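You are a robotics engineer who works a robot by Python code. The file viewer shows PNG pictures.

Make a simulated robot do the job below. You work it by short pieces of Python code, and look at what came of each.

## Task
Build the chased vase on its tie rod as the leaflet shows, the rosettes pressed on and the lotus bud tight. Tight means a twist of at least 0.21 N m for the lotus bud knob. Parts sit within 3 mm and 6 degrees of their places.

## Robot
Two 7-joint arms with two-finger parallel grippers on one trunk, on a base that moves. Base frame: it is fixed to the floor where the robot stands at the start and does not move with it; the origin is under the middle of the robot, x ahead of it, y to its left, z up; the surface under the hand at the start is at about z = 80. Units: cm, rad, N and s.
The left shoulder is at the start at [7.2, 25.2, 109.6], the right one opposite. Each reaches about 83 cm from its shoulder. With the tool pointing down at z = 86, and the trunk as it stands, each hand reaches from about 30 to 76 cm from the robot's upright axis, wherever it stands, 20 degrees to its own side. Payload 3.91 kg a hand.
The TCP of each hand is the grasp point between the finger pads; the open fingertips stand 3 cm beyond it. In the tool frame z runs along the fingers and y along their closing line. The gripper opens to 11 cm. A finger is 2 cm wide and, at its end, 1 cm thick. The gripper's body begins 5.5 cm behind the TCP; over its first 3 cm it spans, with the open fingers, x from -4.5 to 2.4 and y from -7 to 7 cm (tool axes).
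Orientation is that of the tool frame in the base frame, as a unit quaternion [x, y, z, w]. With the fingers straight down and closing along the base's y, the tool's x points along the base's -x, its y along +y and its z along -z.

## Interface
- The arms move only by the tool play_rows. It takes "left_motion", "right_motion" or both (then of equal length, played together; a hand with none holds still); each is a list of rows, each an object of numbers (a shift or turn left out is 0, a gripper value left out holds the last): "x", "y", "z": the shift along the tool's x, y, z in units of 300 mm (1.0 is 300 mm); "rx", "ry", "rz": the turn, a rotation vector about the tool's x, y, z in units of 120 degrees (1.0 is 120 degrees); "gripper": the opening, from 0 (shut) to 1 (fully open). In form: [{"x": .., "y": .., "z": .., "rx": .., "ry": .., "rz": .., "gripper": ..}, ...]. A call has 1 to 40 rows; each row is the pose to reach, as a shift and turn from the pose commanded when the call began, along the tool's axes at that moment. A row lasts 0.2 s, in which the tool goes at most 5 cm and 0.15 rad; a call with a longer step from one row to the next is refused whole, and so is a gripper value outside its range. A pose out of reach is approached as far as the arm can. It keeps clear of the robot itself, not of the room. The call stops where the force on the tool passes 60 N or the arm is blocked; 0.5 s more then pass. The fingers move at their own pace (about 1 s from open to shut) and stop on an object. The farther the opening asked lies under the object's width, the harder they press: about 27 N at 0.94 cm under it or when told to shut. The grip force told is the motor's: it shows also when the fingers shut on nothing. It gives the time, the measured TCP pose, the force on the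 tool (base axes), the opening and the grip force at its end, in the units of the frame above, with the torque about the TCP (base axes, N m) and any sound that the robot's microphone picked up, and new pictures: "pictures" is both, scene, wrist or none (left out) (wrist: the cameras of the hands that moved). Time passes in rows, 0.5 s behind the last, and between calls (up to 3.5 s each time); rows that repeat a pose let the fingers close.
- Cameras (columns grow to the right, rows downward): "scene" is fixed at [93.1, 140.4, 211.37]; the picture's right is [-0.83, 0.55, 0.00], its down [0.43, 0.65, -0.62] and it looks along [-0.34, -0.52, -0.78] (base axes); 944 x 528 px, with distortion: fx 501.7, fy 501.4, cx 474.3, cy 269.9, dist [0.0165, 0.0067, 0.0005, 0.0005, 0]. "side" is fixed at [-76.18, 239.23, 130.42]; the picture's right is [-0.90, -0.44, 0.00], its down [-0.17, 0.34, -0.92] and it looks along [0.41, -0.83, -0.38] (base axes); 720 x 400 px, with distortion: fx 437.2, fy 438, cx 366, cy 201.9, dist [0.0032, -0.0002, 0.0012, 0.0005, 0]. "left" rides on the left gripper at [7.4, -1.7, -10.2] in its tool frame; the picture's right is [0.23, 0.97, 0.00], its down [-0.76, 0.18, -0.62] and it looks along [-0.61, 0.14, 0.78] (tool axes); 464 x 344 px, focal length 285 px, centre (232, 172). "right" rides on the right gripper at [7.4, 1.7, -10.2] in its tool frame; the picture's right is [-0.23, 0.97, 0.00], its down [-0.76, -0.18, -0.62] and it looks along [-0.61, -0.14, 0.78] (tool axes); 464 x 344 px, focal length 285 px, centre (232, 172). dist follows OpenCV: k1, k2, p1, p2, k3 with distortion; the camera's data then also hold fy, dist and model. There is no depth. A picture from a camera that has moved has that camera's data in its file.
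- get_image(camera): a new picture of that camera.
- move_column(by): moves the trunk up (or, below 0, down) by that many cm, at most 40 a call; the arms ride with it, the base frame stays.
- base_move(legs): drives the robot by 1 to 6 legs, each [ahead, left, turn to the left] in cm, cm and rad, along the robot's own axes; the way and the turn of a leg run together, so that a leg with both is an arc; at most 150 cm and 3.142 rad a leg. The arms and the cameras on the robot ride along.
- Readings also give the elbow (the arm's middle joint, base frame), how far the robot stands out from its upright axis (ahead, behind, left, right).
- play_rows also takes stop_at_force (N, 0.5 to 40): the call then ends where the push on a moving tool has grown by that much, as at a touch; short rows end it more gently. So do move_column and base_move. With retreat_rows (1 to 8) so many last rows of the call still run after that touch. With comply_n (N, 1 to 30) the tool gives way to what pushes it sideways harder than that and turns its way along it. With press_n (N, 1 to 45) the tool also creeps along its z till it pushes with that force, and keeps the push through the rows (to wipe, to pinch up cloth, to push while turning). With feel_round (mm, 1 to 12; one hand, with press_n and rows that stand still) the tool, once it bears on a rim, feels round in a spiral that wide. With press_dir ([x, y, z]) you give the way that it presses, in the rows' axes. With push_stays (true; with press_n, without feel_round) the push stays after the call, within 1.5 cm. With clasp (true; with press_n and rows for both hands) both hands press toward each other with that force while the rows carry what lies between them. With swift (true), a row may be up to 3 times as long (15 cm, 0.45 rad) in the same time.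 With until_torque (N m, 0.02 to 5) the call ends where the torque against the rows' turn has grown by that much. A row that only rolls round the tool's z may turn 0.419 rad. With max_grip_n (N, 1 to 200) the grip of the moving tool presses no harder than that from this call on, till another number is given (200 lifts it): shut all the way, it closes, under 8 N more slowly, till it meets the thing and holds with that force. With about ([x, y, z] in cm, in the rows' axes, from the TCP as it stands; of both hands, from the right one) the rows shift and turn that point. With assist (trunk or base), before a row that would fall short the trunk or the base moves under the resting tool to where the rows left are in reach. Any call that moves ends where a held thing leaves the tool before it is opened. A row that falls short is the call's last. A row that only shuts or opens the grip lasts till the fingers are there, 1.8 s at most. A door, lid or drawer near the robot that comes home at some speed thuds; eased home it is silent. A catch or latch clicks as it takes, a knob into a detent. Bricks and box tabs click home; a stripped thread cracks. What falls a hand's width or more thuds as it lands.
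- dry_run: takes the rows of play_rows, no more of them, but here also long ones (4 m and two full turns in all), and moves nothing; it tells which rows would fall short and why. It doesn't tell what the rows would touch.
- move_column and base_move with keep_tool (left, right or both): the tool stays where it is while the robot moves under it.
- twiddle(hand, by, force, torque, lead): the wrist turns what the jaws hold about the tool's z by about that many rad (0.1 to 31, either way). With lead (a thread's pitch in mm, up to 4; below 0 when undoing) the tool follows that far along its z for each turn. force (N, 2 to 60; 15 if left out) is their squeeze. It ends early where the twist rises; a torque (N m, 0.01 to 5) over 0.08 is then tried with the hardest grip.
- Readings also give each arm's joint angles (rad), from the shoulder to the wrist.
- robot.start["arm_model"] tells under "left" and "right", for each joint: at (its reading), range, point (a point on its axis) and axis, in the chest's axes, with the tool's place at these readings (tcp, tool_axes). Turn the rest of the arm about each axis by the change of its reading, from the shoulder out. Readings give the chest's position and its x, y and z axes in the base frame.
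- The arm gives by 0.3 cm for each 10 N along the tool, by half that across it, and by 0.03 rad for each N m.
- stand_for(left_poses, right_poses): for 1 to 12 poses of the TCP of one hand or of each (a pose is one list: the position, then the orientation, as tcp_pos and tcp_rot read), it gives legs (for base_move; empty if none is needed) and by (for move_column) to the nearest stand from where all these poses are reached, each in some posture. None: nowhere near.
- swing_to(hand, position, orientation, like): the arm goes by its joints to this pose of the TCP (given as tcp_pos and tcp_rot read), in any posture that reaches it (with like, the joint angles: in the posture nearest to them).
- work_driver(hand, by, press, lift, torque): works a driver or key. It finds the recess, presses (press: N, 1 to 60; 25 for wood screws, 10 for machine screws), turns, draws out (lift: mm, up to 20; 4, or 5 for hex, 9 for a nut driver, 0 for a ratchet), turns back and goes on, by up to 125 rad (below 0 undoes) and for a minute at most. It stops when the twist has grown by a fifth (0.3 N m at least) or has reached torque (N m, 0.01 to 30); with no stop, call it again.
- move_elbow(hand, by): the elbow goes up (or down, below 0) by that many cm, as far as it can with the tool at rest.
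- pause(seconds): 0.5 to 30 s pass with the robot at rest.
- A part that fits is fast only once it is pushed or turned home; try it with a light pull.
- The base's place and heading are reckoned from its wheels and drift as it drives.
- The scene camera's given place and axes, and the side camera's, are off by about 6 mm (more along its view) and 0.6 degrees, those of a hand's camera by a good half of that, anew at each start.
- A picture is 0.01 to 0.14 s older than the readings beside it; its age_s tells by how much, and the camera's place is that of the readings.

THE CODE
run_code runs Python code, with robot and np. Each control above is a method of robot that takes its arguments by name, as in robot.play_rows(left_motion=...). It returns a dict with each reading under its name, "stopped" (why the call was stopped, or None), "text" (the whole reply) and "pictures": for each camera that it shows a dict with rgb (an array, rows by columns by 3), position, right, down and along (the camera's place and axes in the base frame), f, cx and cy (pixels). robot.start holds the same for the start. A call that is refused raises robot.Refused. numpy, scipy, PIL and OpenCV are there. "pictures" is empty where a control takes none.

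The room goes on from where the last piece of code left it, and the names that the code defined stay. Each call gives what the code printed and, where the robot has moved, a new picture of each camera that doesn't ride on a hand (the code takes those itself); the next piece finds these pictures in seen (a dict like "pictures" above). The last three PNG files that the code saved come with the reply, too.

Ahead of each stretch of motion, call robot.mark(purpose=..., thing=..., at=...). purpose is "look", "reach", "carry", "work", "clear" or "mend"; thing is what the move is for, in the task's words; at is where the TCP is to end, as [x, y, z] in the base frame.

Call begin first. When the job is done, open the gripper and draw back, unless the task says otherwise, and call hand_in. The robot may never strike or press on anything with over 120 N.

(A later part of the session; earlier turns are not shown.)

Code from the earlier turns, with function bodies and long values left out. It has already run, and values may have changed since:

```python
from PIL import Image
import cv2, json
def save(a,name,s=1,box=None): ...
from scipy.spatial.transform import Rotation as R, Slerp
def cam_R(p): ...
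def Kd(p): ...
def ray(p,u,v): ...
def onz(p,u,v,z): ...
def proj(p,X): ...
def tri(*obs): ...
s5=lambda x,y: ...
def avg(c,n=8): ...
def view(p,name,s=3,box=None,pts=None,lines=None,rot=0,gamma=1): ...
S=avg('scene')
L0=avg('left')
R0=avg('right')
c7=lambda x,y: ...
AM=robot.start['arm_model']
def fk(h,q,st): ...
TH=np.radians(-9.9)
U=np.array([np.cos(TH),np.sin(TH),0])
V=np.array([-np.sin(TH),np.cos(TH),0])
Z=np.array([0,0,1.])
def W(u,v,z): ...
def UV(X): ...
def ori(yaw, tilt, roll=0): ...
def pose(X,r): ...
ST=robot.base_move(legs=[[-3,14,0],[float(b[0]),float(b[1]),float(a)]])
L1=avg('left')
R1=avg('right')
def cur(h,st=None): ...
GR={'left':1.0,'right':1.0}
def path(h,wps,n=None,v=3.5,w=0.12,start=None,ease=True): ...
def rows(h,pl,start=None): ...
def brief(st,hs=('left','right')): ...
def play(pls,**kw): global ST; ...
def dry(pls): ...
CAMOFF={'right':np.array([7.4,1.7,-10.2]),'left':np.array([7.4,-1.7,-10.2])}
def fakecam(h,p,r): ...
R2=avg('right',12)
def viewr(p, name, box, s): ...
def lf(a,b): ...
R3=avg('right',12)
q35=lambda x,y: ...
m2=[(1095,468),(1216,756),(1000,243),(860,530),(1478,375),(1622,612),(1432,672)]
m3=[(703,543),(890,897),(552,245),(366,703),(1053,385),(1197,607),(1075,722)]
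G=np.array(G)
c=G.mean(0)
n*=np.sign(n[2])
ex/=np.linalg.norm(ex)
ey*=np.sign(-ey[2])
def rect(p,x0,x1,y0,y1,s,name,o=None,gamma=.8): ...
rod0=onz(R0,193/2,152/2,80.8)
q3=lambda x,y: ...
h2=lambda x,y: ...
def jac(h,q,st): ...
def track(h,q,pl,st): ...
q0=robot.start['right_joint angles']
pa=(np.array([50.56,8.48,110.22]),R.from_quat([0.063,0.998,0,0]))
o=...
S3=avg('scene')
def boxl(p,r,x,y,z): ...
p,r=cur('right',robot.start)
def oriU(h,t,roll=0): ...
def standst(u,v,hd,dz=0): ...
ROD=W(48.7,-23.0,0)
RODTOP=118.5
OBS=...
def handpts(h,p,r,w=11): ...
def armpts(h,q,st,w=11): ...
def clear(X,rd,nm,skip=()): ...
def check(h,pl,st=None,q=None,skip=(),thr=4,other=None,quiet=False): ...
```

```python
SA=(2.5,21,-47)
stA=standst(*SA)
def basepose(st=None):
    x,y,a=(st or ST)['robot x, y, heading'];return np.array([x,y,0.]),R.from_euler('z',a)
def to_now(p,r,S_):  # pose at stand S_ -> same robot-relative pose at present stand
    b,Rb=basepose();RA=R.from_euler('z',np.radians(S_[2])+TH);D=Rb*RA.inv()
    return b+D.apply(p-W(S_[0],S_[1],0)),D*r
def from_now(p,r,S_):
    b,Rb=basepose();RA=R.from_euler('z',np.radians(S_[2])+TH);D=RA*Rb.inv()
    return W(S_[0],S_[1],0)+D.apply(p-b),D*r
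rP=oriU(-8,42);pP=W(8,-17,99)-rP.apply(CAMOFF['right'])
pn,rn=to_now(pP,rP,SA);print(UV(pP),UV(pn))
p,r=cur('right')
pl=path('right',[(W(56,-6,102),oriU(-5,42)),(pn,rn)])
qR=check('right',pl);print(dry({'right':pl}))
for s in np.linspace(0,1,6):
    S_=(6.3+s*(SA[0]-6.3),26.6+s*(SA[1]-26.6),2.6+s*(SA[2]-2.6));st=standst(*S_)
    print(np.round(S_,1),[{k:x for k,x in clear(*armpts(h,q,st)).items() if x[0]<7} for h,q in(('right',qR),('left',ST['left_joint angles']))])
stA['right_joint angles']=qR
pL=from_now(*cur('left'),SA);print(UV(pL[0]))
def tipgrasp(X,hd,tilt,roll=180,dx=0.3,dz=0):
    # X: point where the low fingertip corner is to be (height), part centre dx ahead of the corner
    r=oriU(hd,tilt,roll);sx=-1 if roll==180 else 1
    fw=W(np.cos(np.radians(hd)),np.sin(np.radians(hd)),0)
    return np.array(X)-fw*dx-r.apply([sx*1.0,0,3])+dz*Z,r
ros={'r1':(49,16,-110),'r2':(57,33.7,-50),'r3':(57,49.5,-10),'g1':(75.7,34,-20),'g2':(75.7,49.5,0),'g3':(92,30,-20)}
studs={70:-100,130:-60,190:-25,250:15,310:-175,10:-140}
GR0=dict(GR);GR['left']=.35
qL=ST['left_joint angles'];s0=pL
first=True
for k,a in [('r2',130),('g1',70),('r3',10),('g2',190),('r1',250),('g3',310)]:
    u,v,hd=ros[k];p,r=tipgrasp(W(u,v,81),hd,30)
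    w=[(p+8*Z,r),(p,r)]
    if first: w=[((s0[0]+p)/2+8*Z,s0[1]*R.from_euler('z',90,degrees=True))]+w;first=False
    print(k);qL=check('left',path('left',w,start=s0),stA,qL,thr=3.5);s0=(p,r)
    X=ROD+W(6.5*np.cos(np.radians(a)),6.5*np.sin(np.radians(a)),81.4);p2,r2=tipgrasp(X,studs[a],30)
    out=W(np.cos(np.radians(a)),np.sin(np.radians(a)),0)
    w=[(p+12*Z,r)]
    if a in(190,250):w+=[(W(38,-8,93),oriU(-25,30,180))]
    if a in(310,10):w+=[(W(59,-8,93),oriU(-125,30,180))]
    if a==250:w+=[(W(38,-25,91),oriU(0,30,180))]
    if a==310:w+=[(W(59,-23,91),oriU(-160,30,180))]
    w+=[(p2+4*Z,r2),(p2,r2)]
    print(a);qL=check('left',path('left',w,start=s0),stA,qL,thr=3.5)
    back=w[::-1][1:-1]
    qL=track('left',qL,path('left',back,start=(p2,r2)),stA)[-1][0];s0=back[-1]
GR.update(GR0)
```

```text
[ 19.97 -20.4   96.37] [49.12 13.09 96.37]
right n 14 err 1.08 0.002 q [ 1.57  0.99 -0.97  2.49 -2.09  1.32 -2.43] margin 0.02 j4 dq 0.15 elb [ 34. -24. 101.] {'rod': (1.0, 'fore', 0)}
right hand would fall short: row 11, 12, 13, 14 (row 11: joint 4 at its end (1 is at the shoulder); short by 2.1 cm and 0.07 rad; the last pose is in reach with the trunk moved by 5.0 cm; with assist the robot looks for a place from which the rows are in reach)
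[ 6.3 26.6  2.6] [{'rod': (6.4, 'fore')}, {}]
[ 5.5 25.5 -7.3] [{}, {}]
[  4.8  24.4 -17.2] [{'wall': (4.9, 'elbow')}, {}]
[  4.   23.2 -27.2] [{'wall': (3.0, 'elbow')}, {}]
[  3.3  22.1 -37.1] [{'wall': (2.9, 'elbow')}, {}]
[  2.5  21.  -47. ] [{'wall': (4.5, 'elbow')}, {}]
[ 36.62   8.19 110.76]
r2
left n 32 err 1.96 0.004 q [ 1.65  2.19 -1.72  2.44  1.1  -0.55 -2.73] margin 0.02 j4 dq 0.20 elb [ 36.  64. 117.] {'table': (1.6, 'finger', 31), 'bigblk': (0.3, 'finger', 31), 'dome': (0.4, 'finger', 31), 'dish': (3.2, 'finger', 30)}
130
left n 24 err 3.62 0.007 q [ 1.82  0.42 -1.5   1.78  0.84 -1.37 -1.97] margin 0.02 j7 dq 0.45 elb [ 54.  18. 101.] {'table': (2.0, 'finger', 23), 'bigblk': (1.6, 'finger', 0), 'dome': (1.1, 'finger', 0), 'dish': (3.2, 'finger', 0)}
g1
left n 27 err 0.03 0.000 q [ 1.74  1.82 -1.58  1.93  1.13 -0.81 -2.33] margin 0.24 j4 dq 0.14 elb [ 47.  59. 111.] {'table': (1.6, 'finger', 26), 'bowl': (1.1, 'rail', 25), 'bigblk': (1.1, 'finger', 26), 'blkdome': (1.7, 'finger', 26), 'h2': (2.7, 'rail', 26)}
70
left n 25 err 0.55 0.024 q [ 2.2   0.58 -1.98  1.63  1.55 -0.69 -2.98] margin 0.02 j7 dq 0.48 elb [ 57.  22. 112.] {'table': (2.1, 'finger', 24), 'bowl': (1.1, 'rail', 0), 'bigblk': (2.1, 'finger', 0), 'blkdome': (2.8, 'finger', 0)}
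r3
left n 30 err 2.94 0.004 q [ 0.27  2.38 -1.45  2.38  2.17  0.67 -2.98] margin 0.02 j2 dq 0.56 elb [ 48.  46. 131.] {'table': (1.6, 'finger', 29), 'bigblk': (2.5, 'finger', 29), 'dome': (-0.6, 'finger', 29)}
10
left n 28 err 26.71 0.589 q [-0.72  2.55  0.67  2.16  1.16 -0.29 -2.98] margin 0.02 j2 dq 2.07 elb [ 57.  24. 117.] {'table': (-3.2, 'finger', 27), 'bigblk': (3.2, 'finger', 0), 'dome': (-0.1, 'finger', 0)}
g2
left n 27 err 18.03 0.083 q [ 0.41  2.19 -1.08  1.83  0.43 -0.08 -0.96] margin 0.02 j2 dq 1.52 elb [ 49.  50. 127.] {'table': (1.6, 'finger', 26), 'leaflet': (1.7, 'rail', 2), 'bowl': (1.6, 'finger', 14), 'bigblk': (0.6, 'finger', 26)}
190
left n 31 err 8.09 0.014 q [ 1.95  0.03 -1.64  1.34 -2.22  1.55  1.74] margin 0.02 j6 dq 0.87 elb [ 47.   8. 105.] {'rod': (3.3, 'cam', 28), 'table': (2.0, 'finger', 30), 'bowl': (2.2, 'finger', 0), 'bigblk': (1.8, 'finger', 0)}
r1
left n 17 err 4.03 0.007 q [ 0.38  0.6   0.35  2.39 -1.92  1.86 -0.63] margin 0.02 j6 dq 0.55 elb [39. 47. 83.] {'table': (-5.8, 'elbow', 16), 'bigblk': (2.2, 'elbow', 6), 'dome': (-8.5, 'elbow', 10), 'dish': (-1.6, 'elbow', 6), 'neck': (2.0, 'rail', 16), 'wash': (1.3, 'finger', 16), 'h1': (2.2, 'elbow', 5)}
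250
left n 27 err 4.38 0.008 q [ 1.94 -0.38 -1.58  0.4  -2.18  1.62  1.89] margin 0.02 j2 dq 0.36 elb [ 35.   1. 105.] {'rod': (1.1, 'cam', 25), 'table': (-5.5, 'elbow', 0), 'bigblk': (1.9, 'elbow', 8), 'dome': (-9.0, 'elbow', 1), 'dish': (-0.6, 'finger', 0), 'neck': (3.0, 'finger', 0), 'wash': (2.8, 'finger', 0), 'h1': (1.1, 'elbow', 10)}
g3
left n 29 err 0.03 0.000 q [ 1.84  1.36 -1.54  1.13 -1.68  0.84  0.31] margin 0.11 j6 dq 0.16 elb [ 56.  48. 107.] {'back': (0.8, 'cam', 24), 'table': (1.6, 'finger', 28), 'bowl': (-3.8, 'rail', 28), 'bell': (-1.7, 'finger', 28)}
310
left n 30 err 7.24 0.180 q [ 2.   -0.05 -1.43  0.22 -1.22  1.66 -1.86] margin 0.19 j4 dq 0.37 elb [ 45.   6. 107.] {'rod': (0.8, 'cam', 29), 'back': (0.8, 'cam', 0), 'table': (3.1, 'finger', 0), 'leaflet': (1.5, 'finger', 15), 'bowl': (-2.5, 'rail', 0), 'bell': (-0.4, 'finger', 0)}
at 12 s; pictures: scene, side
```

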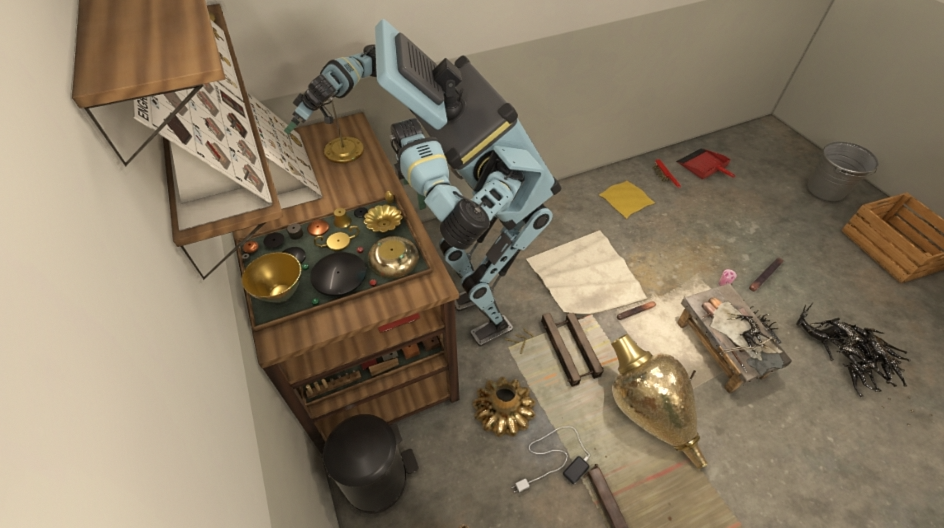

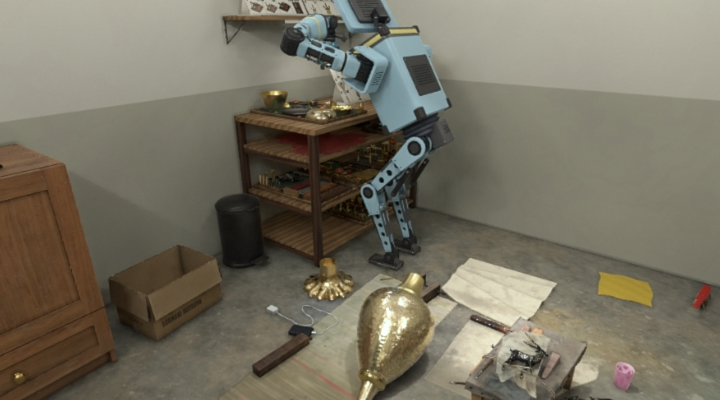

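```python
def rod_(a,t):
    K=np.array([[0,-a[2],a[1]],[a[2],0,-a[0]],[-a[1],a[0],0]]);return np.eye(3)+np.sin(t)*K+(1-np.cos(t))*K@K
def cr(a,b): return np.array([a[1]*b[2]-a[2]*b[1],a[2]*b[0]-a[0]*b[2],a[0]*b[1]-a[1]*b[0]])
def pk1(a,u,v):
    u=u-a*(a@u);v=v-a*(a@v);return np.arctan2(a@cr(u,v),u@v)
def dec3(a1,a2,a3,M):
    u=a3;v=M@a3;c=a1@a2;al=(c*(a2@u)-a1@v)/(c*c-1);be=(c*(a1@v)-a2@u)/(c*c-1);n=cr(a1,a2)
    g=(1-al*al-be*be-2*al*be*c)/(n@n)
    if g<0:return []
    out=[]
    for s in(1,-1):
        z=al*a1+be*a2+s*np.sqrt(g)*n;t2=pk1(a2,u,z);t1=pk1(a1,z,v)
        Rm=rod_(a2,-t2)@rod_(a1,-t1)@M;t3=pk1(a3,a2,Rm@a2);out.append((t1,t2,t3))
    return out
KIN={}
for h in AM:
    m=AM[h];ax=np.array(m['axis']);ax/=np.linalg.norm(ax,axis=1)[:,None];pt=np.array(m['point']);at=np.array(m['at'])
    q4=np.linspace(0.2,2.5,200);Wp=np.array([pt[3]+rod_(ax[3],x-at[3])@(pt[5]-pt[3]) for x in q4]);D=np.linalg.norm(Wp-pt[1],axis=1);i=D.argmax()
    KIN[h]=dict(ax=ax,pt=pt,at=at,q4=q4[i:][::-1],D=D[i:][::-1],rg=np.array(m['range']),T=np.array(m['tool_axes']).T,wl=np.array(m['tool_axes'])@(pt[5]-np.array(m['tcp'])))
print(KIN['left']['D'][[0,-1]],KIN['left']['q4'][-1],KIN['left']['wl'])
def ik(h,p,r,st,sw):
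    """sw: elbow angle deg about shoulder-wrist line: 0 = straight out sideways, + up"""
    k=KIN[h];ax,pt,at,rg=k['ax'],k['pt'],k['at'],k['rg'];C=np.array(st['chest axes']).T;Rm=r.as_matrix()
    w=C.T@(p+Rm@k['wl']-st['chest position'])-pt[1];d=np.linalg.norm(w)
    if not k['D'][0]<d<k['D'][-1]-1.5:return []
    q4=np.interp(d,k['D'],k['q4']);R4=rod_(ax[3],q4-at[3]);w0=pt[3]+R4@(pt[5]-pt[3])-pt[1];e0=pt[3]-pt[1]
    n=w/d;up=C.T@Z;up=up-n*(n@up);up/=np.linalg.norm(up);side=cr(up,n)*(1 if h=='left' else -1)
    e=side*np.cos(np.radians(sw))+up*np.sin(np.radians(sw));n0=w0/np.linalg.norm(w0);e0=e0-n0*(n0@e0);e0/=np.linalg.norm(e0)
    M=np.c_[n,e,cr(n,e)]@np.c_[n0,e0,cr(n0,e0)].T;Mw=(M@R4).T@C.T@Rm@k['T'].T;out=[]
    for a in dec3(*ax[:3],M):
        for b in dec3(*ax[4:],Mw):
            q=at+np.r_[a,q4-at[3],b];mid=rg.mean(1);q=(q-mid+np.pi)%(2*np.pi)-np.pi+mid
            if (q>rg[:,0]).all() and (q<rg[:,1]).all():out.append(q)
    return out
def swivel(h,q,st):
    pt=jac(h,q,st)[3];n=pt[5]-pt[1];n/=np.linalg.norm(n);up=Z-n*(n@Z);up/=np.linalg.norm(up);side=cr(up,n)*(1 if h=='left' else -1);e=pt[3]-pt[1]
    return np.degrees(np.arctan2(e@up,e@side))
sw=swivel('right',ST['right_joint angles'],ST);print(sw,ik('right',*cur('right'),ST,sw),swivel('left',ST['left_joint angles'],ST),swivel('right',robot.start['right_joint angles'],robot.start))
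print('wall/table edge',UV(onz(R3,*q35(1330,755),80)),UV(onz(R3,*q35(1620,830),80)))
def best(h,st,X,hds,tilts,sws=(-20,0,20,40,60),keys=('rod','wall','leaflet'),roll=180):
    res=[]
    for hd in hds:
        for tl in tilts:
            p,r=tipgrasp(X,hd,tl,roll)
            for sw in sws:
                for q in ik(h,p,r,st,sw):
                    rg=KIN[h]['rg'];mg=np.minimum(q-rg[:,0],rg[:,1]-q).min()
                    if mg<.12:continue
                    Xp,rd,nm=armpts(h,q,st,3);ish=np.array([n in('rail','motor','finger','cam','brk','cable') for n in nm]);nm=np.array(nm)
                    ca=clear(Xp[~ish],rd[~ish],nm[~ish],OBS);ch=clear(Xp[ish],rd[ish],nm[ish],OBS)
                    a=min(ca[k][0] for k in keys+('table',));b=min(ch[k][0] for k in keys)
                    res.append((min(a-2,b*1.5),a,b,hd,tl,sw,q.round(1)))
    res.sort(key=lambda x:-x[0]);return res
import time;t0=time.time()
for h,S_ in [('right',(6.3,26.6,2.6)),('right',(4,20,35)),('left',(3,12,-50)),('left',(3,5,-50))]:
    st=standst(*S_);print(h,S_)
    for a in (70,130,190,250,310,10):
        X=ROD+W(6.5*np.cos(np.radians(a)),6.5*np.sin(np.radians(a)),81.4)
        res=best(h,st,X,[(a+180+d+180)%360-180 for d in(-65,-45,-20,0,20,45,65)],(20,32))
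        print(' ',a,len(res),[x[1:] for x in res[:2]])
print(time.time()-t0)
```

```text
[25.99 64.28] 0.2 [ -0.   0. -19.]
-4.672248446598362 [array([ 2.16,  1.31, -1.47,  2.02,  0.91, -1.55,  1.35]), array([ 2.16,  1.31, -1.47,  2.02, -2.24,  1.55, -1.79]), array([-0.98,  1.83,  1.67,  2.02,  0.91, -1.55,  1.35]), array([-0.98,  1.83,  1.67,  2.02, -2.24,  1.55, -1.79])] 1.4644002943413785 -9.231302624207702
wall/table edge [ 66.07 -46.51  80.  ] [ 57.37 -46.48  80.  ]
right (6.3, 26.6, 2.6)
  70 94 [(7.8, 3.1, -45, 32, -20, array([ 0.6,  1.1, -0.1,  2.3,  0.6, -1.7, -1.7])), (7.8, 3.1, -45, 32, -20, array([ 0.6,  1.1, -0.1,  2.3, -2.5,  1.7,  1.4]))]
  130 90 [(7.4, 5.4, -70, 32, 20, array([-0.3,  1.8,  0.4,  2.4,  0.9, -1.5, -0.8])), (7.4, 5.4, -70, 32, 20, array([-0.3,  1.8,  0.4,  2.4, -2.2,  1.5,  2.4]))]
  190 134 [(9.5, 5.4, -10, 32, -20, array([-0.4,  0.8,  0.9,  2.3,  1. , -1.3, -2.8])), (9.5, 5.4, -10, 32, -20, array([-0.4,  0.8,  0.9,  2.3, -2.2,  1.3,  0.4]))]
  250 136 [(7.9, 3.9, 5, 32, 60, array([ 0.5,  2.2, -0.9,  2. , -2.7, -0. ,  1.5])), (7.8, 3.9, 5, 32, -20, array([-0.3,  1. ,  0.9,  2. , -1.9,  1.2, -0.1]))]
  310 110 [(4.5, 2.8, 65, 20, 40, array([ 0. ,  1.9, -0.1,  1.5,  2.4, -0.9,  1.7])), (4.5, 2.7, 65, 20, 40, array([ 0. ,  1.9, -0.1,  1.5, -0.7,  0.9, -1.5]))]
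  10 103 [(1.2, 2.2, 125, 32, 0, array([ 1.8,  1.2, -1.3,  1.1,  1.9, -1.8,  0.9])), (1.2, 2.2, 125, 32, 0, array([ 1.8,  1.2, -1.3,  1.1, -1.2,  1.8, -2.2]))]
right (4, 20, 35)
  70 58 [(1.4, 4.9, -110, 32, 60, array([ 0.4,  2.2, -0.8,  2.2,  1.5, -1.1, -0.1])), (1.4, 4.3, -90, 32, 60, array([ 0.5,  2.2, -0.9,  2.4,  1.2, -1. , -0.2]))]
  130 0 []
  190 33 [(9.5, 4.9, 10, 32, -20, array([-0.6,  0. ,  1.4,  2.3,  1.4, -1.3,  2.8])), (9.5, 4.9, 10, 32, -20, array([-0.6,  0. ,  1.4,  2.3, -1.8,  1.3, -0.4]))]
  250 89 [(7.8, 3.9, 5, 32, -20, array([-0.6,  0.2,  1.4,  2.1,  1.4, -1.2,  2.8])), (7.8, 3.9, 5, 32, -20, array([-0.6,  0.2,  1.4,  2.1, -1.8,  1.2, -0.3]))]
  310 121 [(5.0, 2.7, 65, 20, -20, array([-0.6,  0.7,  1.4,  1.7,  1.6, -1.6,  1.9])), (5.0, 2.7, 65, 20, -20, array([-0.6,  0.7,  1.4,  1.7, -1.6,  1.6, -1.2]))]
  10 101 [(2.0, 2.2, 125, 32, 0, array([-0.8,  1.1,  1.2,  1.5,  1.9, -1.8,  1. ])), (2.0, 2.2, 125, 32, 0, array([-0.8,  1.1,  1.2,  1.5, -1.2,  1.8, -2.1]))]
left (3, 12, -50)
  70 107 [(9.6, 5.4, -90, 32, 20, array([-0.8,  2.3,  1. ,  2. ,  1.1, -0.7, -2.5])), (9.6, 5.4, -90, 32, 20, array([-0.8,  2.3,  1. ,  2. , -2. ,  0.7,  0.7]))]
  130 94 [(9.6, 5.4, -30, 32, 20, array([ 2.3,  0.4, -2. ,  2.1, -2.2,  1.4,  2.1])), (9.6, 5.4, -30, 32, 40, array([ 2.5,  0.3, -2.3,  2.1, -2. ,  1.2,  2.3]))]
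  190 78 [(8.1, 3.6, -35, 32, -20, array([ 1.7,  0.4, -1.4,  1.9,  0.6, -1.8, -1.5])), (8.1, 3.6, -35, 32, -20, array([ 1.7,  0.4, -1.4,  1.9, -2.5,  1.8,  1.6]))]
  250 57 [(2.2, 3.1, 5, 32, 40, array([ 2.3, -0.1, -2.2,  1.3,  1.6, -1.3, -0.8])), (2.2, 3.1, 5, 32, 40, array([ 2.3, -0.1, -2.2,  1.3, -1.6,  1.3,  2.3]))]
  310 29 [(5.3, 2.7, -165, 20, 0, array([ 2. ,  0.4, -1.6,  1. ,  1.9, -1.4,  1.7])), (5.3, 2.7, -165, 20, 0, array([ 2. ,  0.4, -1.6,  1. , -1.3,  1.4, -1.4]))]
  10 88 [(7.6, 3.0, -105, 32, 20, array([ 2.3,  0.8, -2.1,  1.7, -1.4,  0.6, -0.2])), (7.6, 3.0, -105, 32, 20, array([-0.9,  2.4,  1.1,  1.7, -1.4,  0.6, -0.2]))]
left (3, 5, -50)
  70 124 [(9.6, 5.4, -90, 32, 20, array([-0.7,  2.1,  0.9,  2.2,  1.1, -0.7, -2.5])), (9.6, 5.4, -90, 32, 20, array([-0.7,  2.1,  0.9,  2.2, -2.1,  0.7,  0.6]))]
  130 79 [(9.3, 5.4, -30, 32, 20, array([ 2.3,  0.6, -2.1,  2.3,  0.9, -1.5, -0.9])), (9.3, 5.4, -30, 32, 20, array([ 2.3,  0.6, -2.1,  2.3, -2.2,  1.5,  2.2]))]
  190 74 [(6.8, 3.6, -35, 32, -20, array([ 1.6,  0.5, -1.4,  2.2,  0.6, -1.9, -1.5])), (6.8, 3.6, -35, 32, -20, array([ 1.6,  0.5, -1.4,  2.2, -2.5,  1.9,  1.7]))]
  250 66 [(-0.4, 3.1, 5, 32, 40, array([ 2.4,  0.1, -2.3,  1.7,  1.5, -1.3, -0.7])), (-0.4, 3.1, 5, 32, 40, array([ 2.4,  0.1, -2.3,  1.7, -1.7,  1.3,  2.5]))]
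  310 77 [(5.4, 2.7, -165, 20, 0, array([ 2. ,  0.6, -1.6,  1.4,  1.8, -1.4,  1.8])), (5.4, 2.7, -165, 20, 0, array([ 2. ,  0.6, -1.6,  1.4, -1.3,  1.4, -1.3]))]
  10 102 [(7.5, 3.0, -105, 32, 20, array([ 2.3,  1. , -2.2,  1.9, -1.5,  0.6, -0.1])), (7.5, 3.0, -105, 32, 20, array([-0.8,  2.2,  1. ,  1.9, -1.5,  0.6, -0.1]))]
9.030442714691162
at 12 s; pictures: none, as the robot has not moved
```

```python
X=onz(R1,*q3(288,829),81.9);print(UV(X),UV(onz(L1,*q3(988,640),81.9)))
p,r=tipgrasp(np.r_[X[:2],81.0],10,25)
pre=p+10*Z
p0,r0=cur('right');mid=Slerp([0,1],R.concatenate([r0,r]))([.22,.6])
pl=path('right',[(W(60,-5,103),mid[0],.9),(W(57,15,100),mid[1],.7),(pre,r,.45)])
check('right',pl);print(dry({'right':pl}))
```

```text
[56.82 33.7  81.9 ] [56.84 33.71 81.9 ]
right n 23 err 0.01 0.000 q [ 1.85  0.1  -1.27  1.76 -2.21  1.8   1.34] margin 0.02 j6 dq 0.17 elb [ 47.   3. 103.] {'rod': (1.0, 'fore', 0)}
every row is in reach
at 12 s; pictures: scene, side
```

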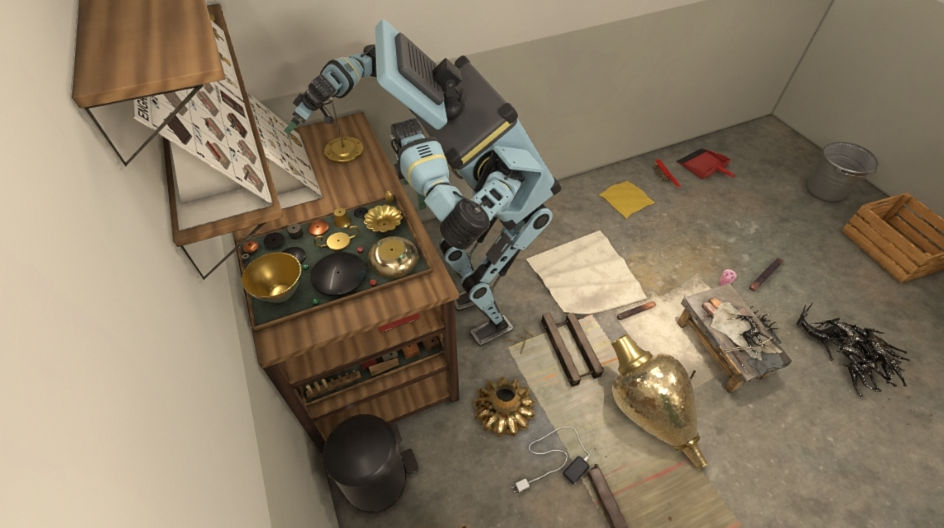

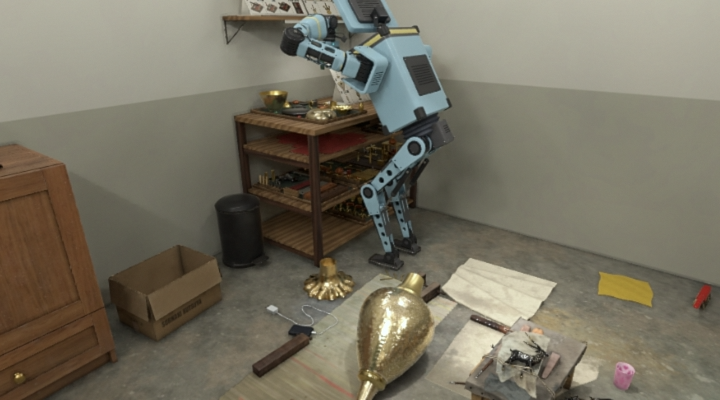

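```python
pl=path('right',[(W(61,-7,103),oriU(-25,38,22),.9),(W(58,14,100),oriU(-5,30,100),.7),(pre,r,.45)])
check('right',pl,thr=6)
tr=track('right',ST['right_joint angles'],pl,ST);print([clear(*armpts('right',t[0],ST))['rod'] for t in tr[:8]])
d=dry({'right':pl});print(d)
if d.startswith('every'):
    robot.mark(purpose="reach",thing="red rosette",at=list(p))
    play({'right':pl},pictures='none')
    R4=avg('right');view(R4,'a.png',3,pts=[X])
    L4=avg('left');view(L4,'b.png',3,rot=180)
```

```text
right n 25 err 0.01 0.000 q [ 1.8   0.08 -1.22  1.76 -2.26  1.84  1.31] margin 0.14 j6 dq 0.16 elb [ 47.   3. 101.] {'rod': (1.0, 'fore', 0), 'other': (5.9, 'wrist/finger', 24)}
[(1.0, 'fore'), (1.8, 'fore'), (2.1, 'fore'), (2.6, 'fore'), (2.2, 'fore'), (2.3, 'fore'), (2.8, 'fore'), (3.3, 'elbow')]
every row is in reach
t 17.7 stopped: None
right pos [60.94 23.45 94.  ] uv [56.   33.58 94.  ] F [-1.2, 0.3, -0.4] M [0.01, -0.02, -0.02] w 4.91 g 0.0 elbow uv [ 47.55   2.14 104.24] q [1.915, 0.119, -1.346, 1.766, -2.152, 1.744, 1.391]
  > right joints allow a turn about the tool's z of: [1.745, -4.538]
at 18 s; pictures: scene, side, a.png, b.png
```

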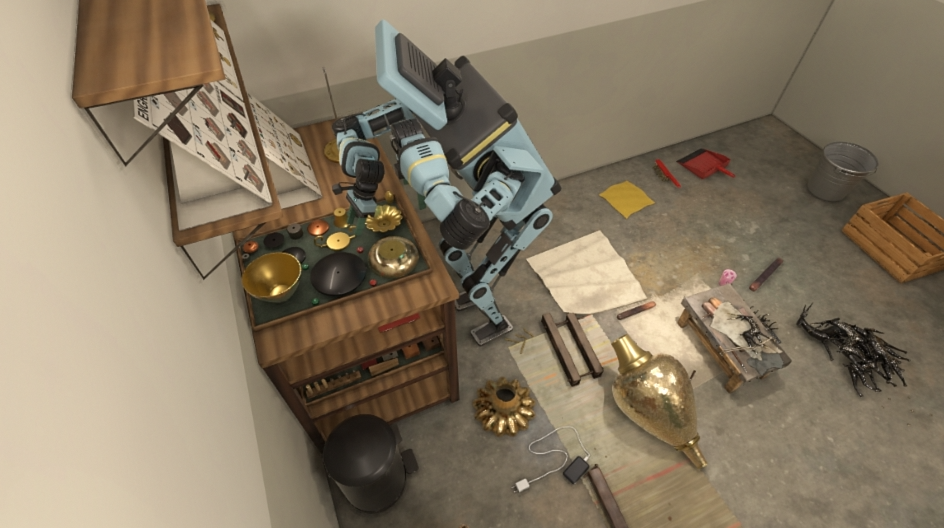

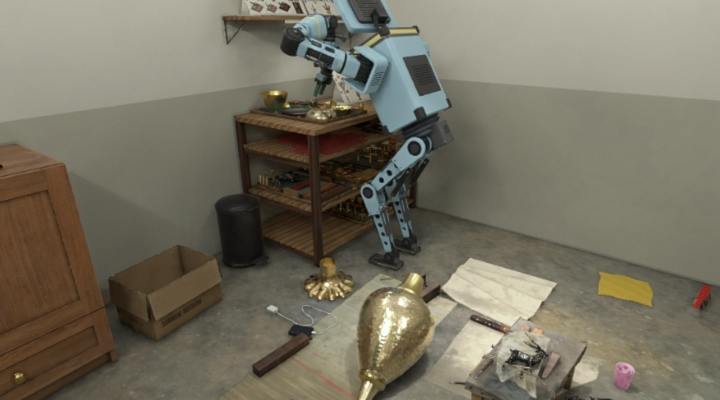

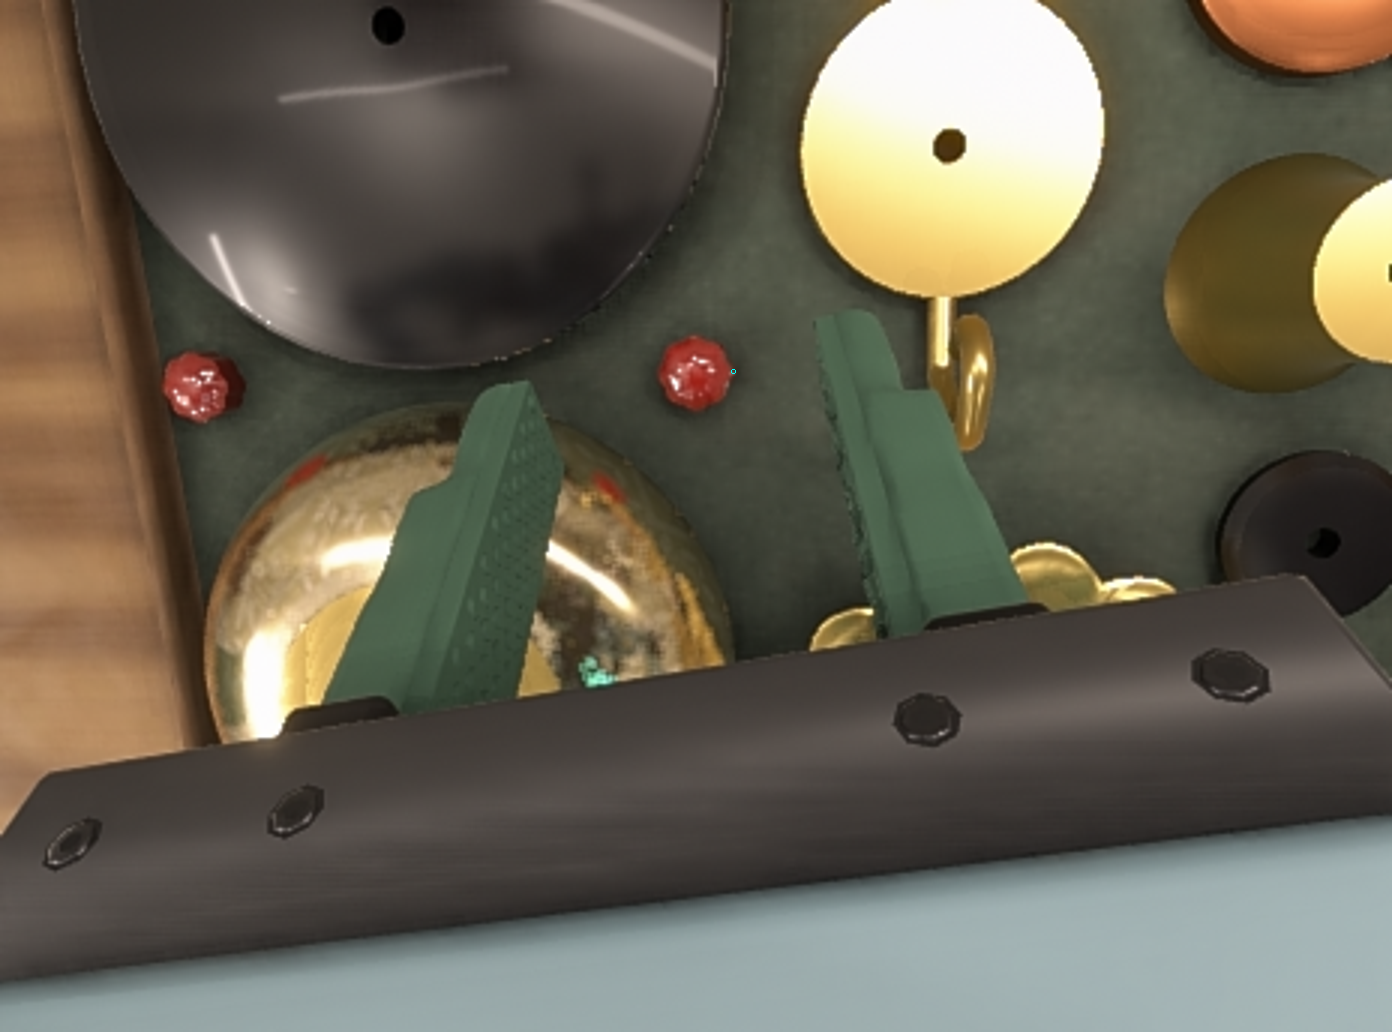

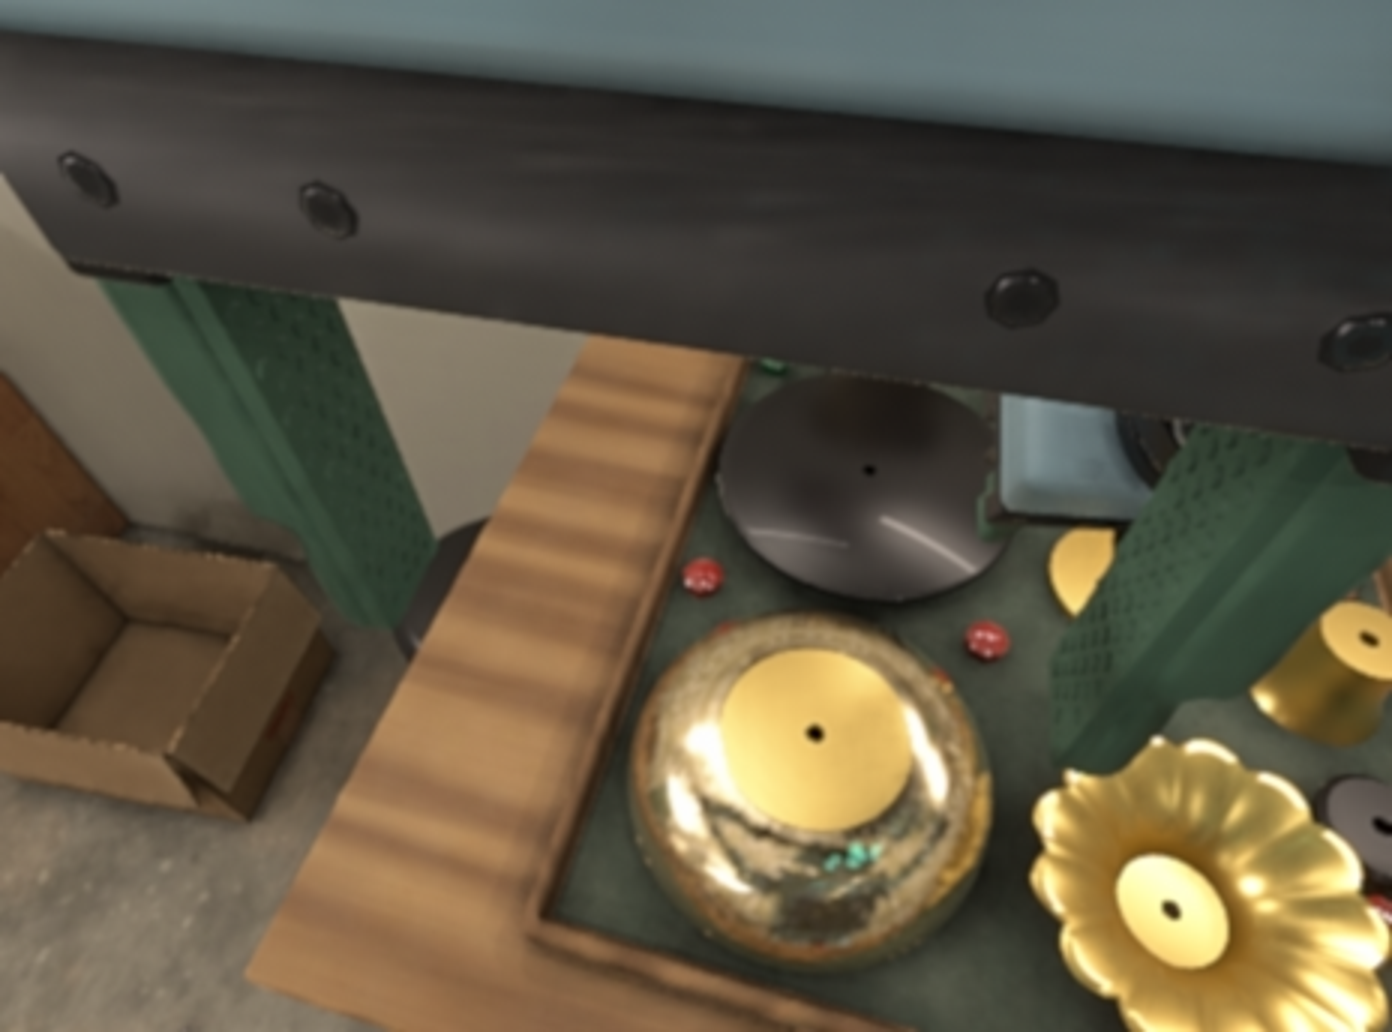

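```python
POSE={}
def reg(p,h,pos,rot,stand): p['hand']=h;p['tp']=np.array(pos,float);p['tr']=R.from_quat(rot);p['stand']=stand;return p
s0=robot.start
reg(L0,'left',s0['left_tcp_pos'],s0['left_tcp_rot'],0);reg(R0,'right',s0['right_tcp_pos'],s0['right_tcp_rot'],0)
reg(L1,'left',[45.21,37.09,110.77],[0.064,0.998,0,0],1);reg(R1,'right',[50.56,8.48,110.22],[0.063,0.998,0,0],1)
reg(R4,'right',ST['right_tcp_pos'],ST['right_tcp_rot'],1)
for p_ in(L0,L1,R0,R1,R4):
    print(p_['tr'].inv().apply(p_['position']-p_['tp']).round(3),(cam_R(p_)@p_['tr'].as_matrix()).round(4).tolist())
def tp(p,X): return p['tp']+p['tr'].apply(X)
w=4.91/2
fl=lambda w:[[ (x,s*w,z) for x,z in((1,-5),(1,3),(-1,3),(-1,-5))] for s in(1,-1)]
view(R4,'a.png',8,(130,80,330,230),lines=[tp(R4,l) for l in fl(w)])
view(R1,'b.png',5,(80,70,400,250),lines=[tp(R1,l) for l in fl(5.505)])
view(L1,'c.png',5,(70,70,390,250),lines=[tp(L1,l) for l in fl(5.49)])
```

```text
[  7.28  -1.76 -10.17] [[0.2264, 0.974, -0.0017], [-0.7615, 0.1759, -0.6239], [-0.6073, 0.1426, 0.7815]]
[  7.41  -1.6  -10.31] [[0.2255, 0.9743, -0.0005], [-0.763, 0.1764, -0.6219], [-0.6058, 0.1406, 0.7831]]
[  7.35   1.88 -10.2 ] [[-0.2269, 0.974, 0.001], [-0.7616, -0.1767, -0.6236], [-0.6071, -0.1422, 0.7818]]
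[  7.41   1.6  -10.13] [[-0.2316, 0.9728, -0.0008], [-0.7603, -0.1815, -0.6237], [-0.6068, -0.1438, 0.7816]]
[  7.37   1.66 -10.23] [[-0.2274, 0.9739, -0.002], [-0.762, -0.1792, -0.6223], [-0.6064, -0.14, 0.7828]]
at 18 s; pictures: a.png, b.png, c.png
```

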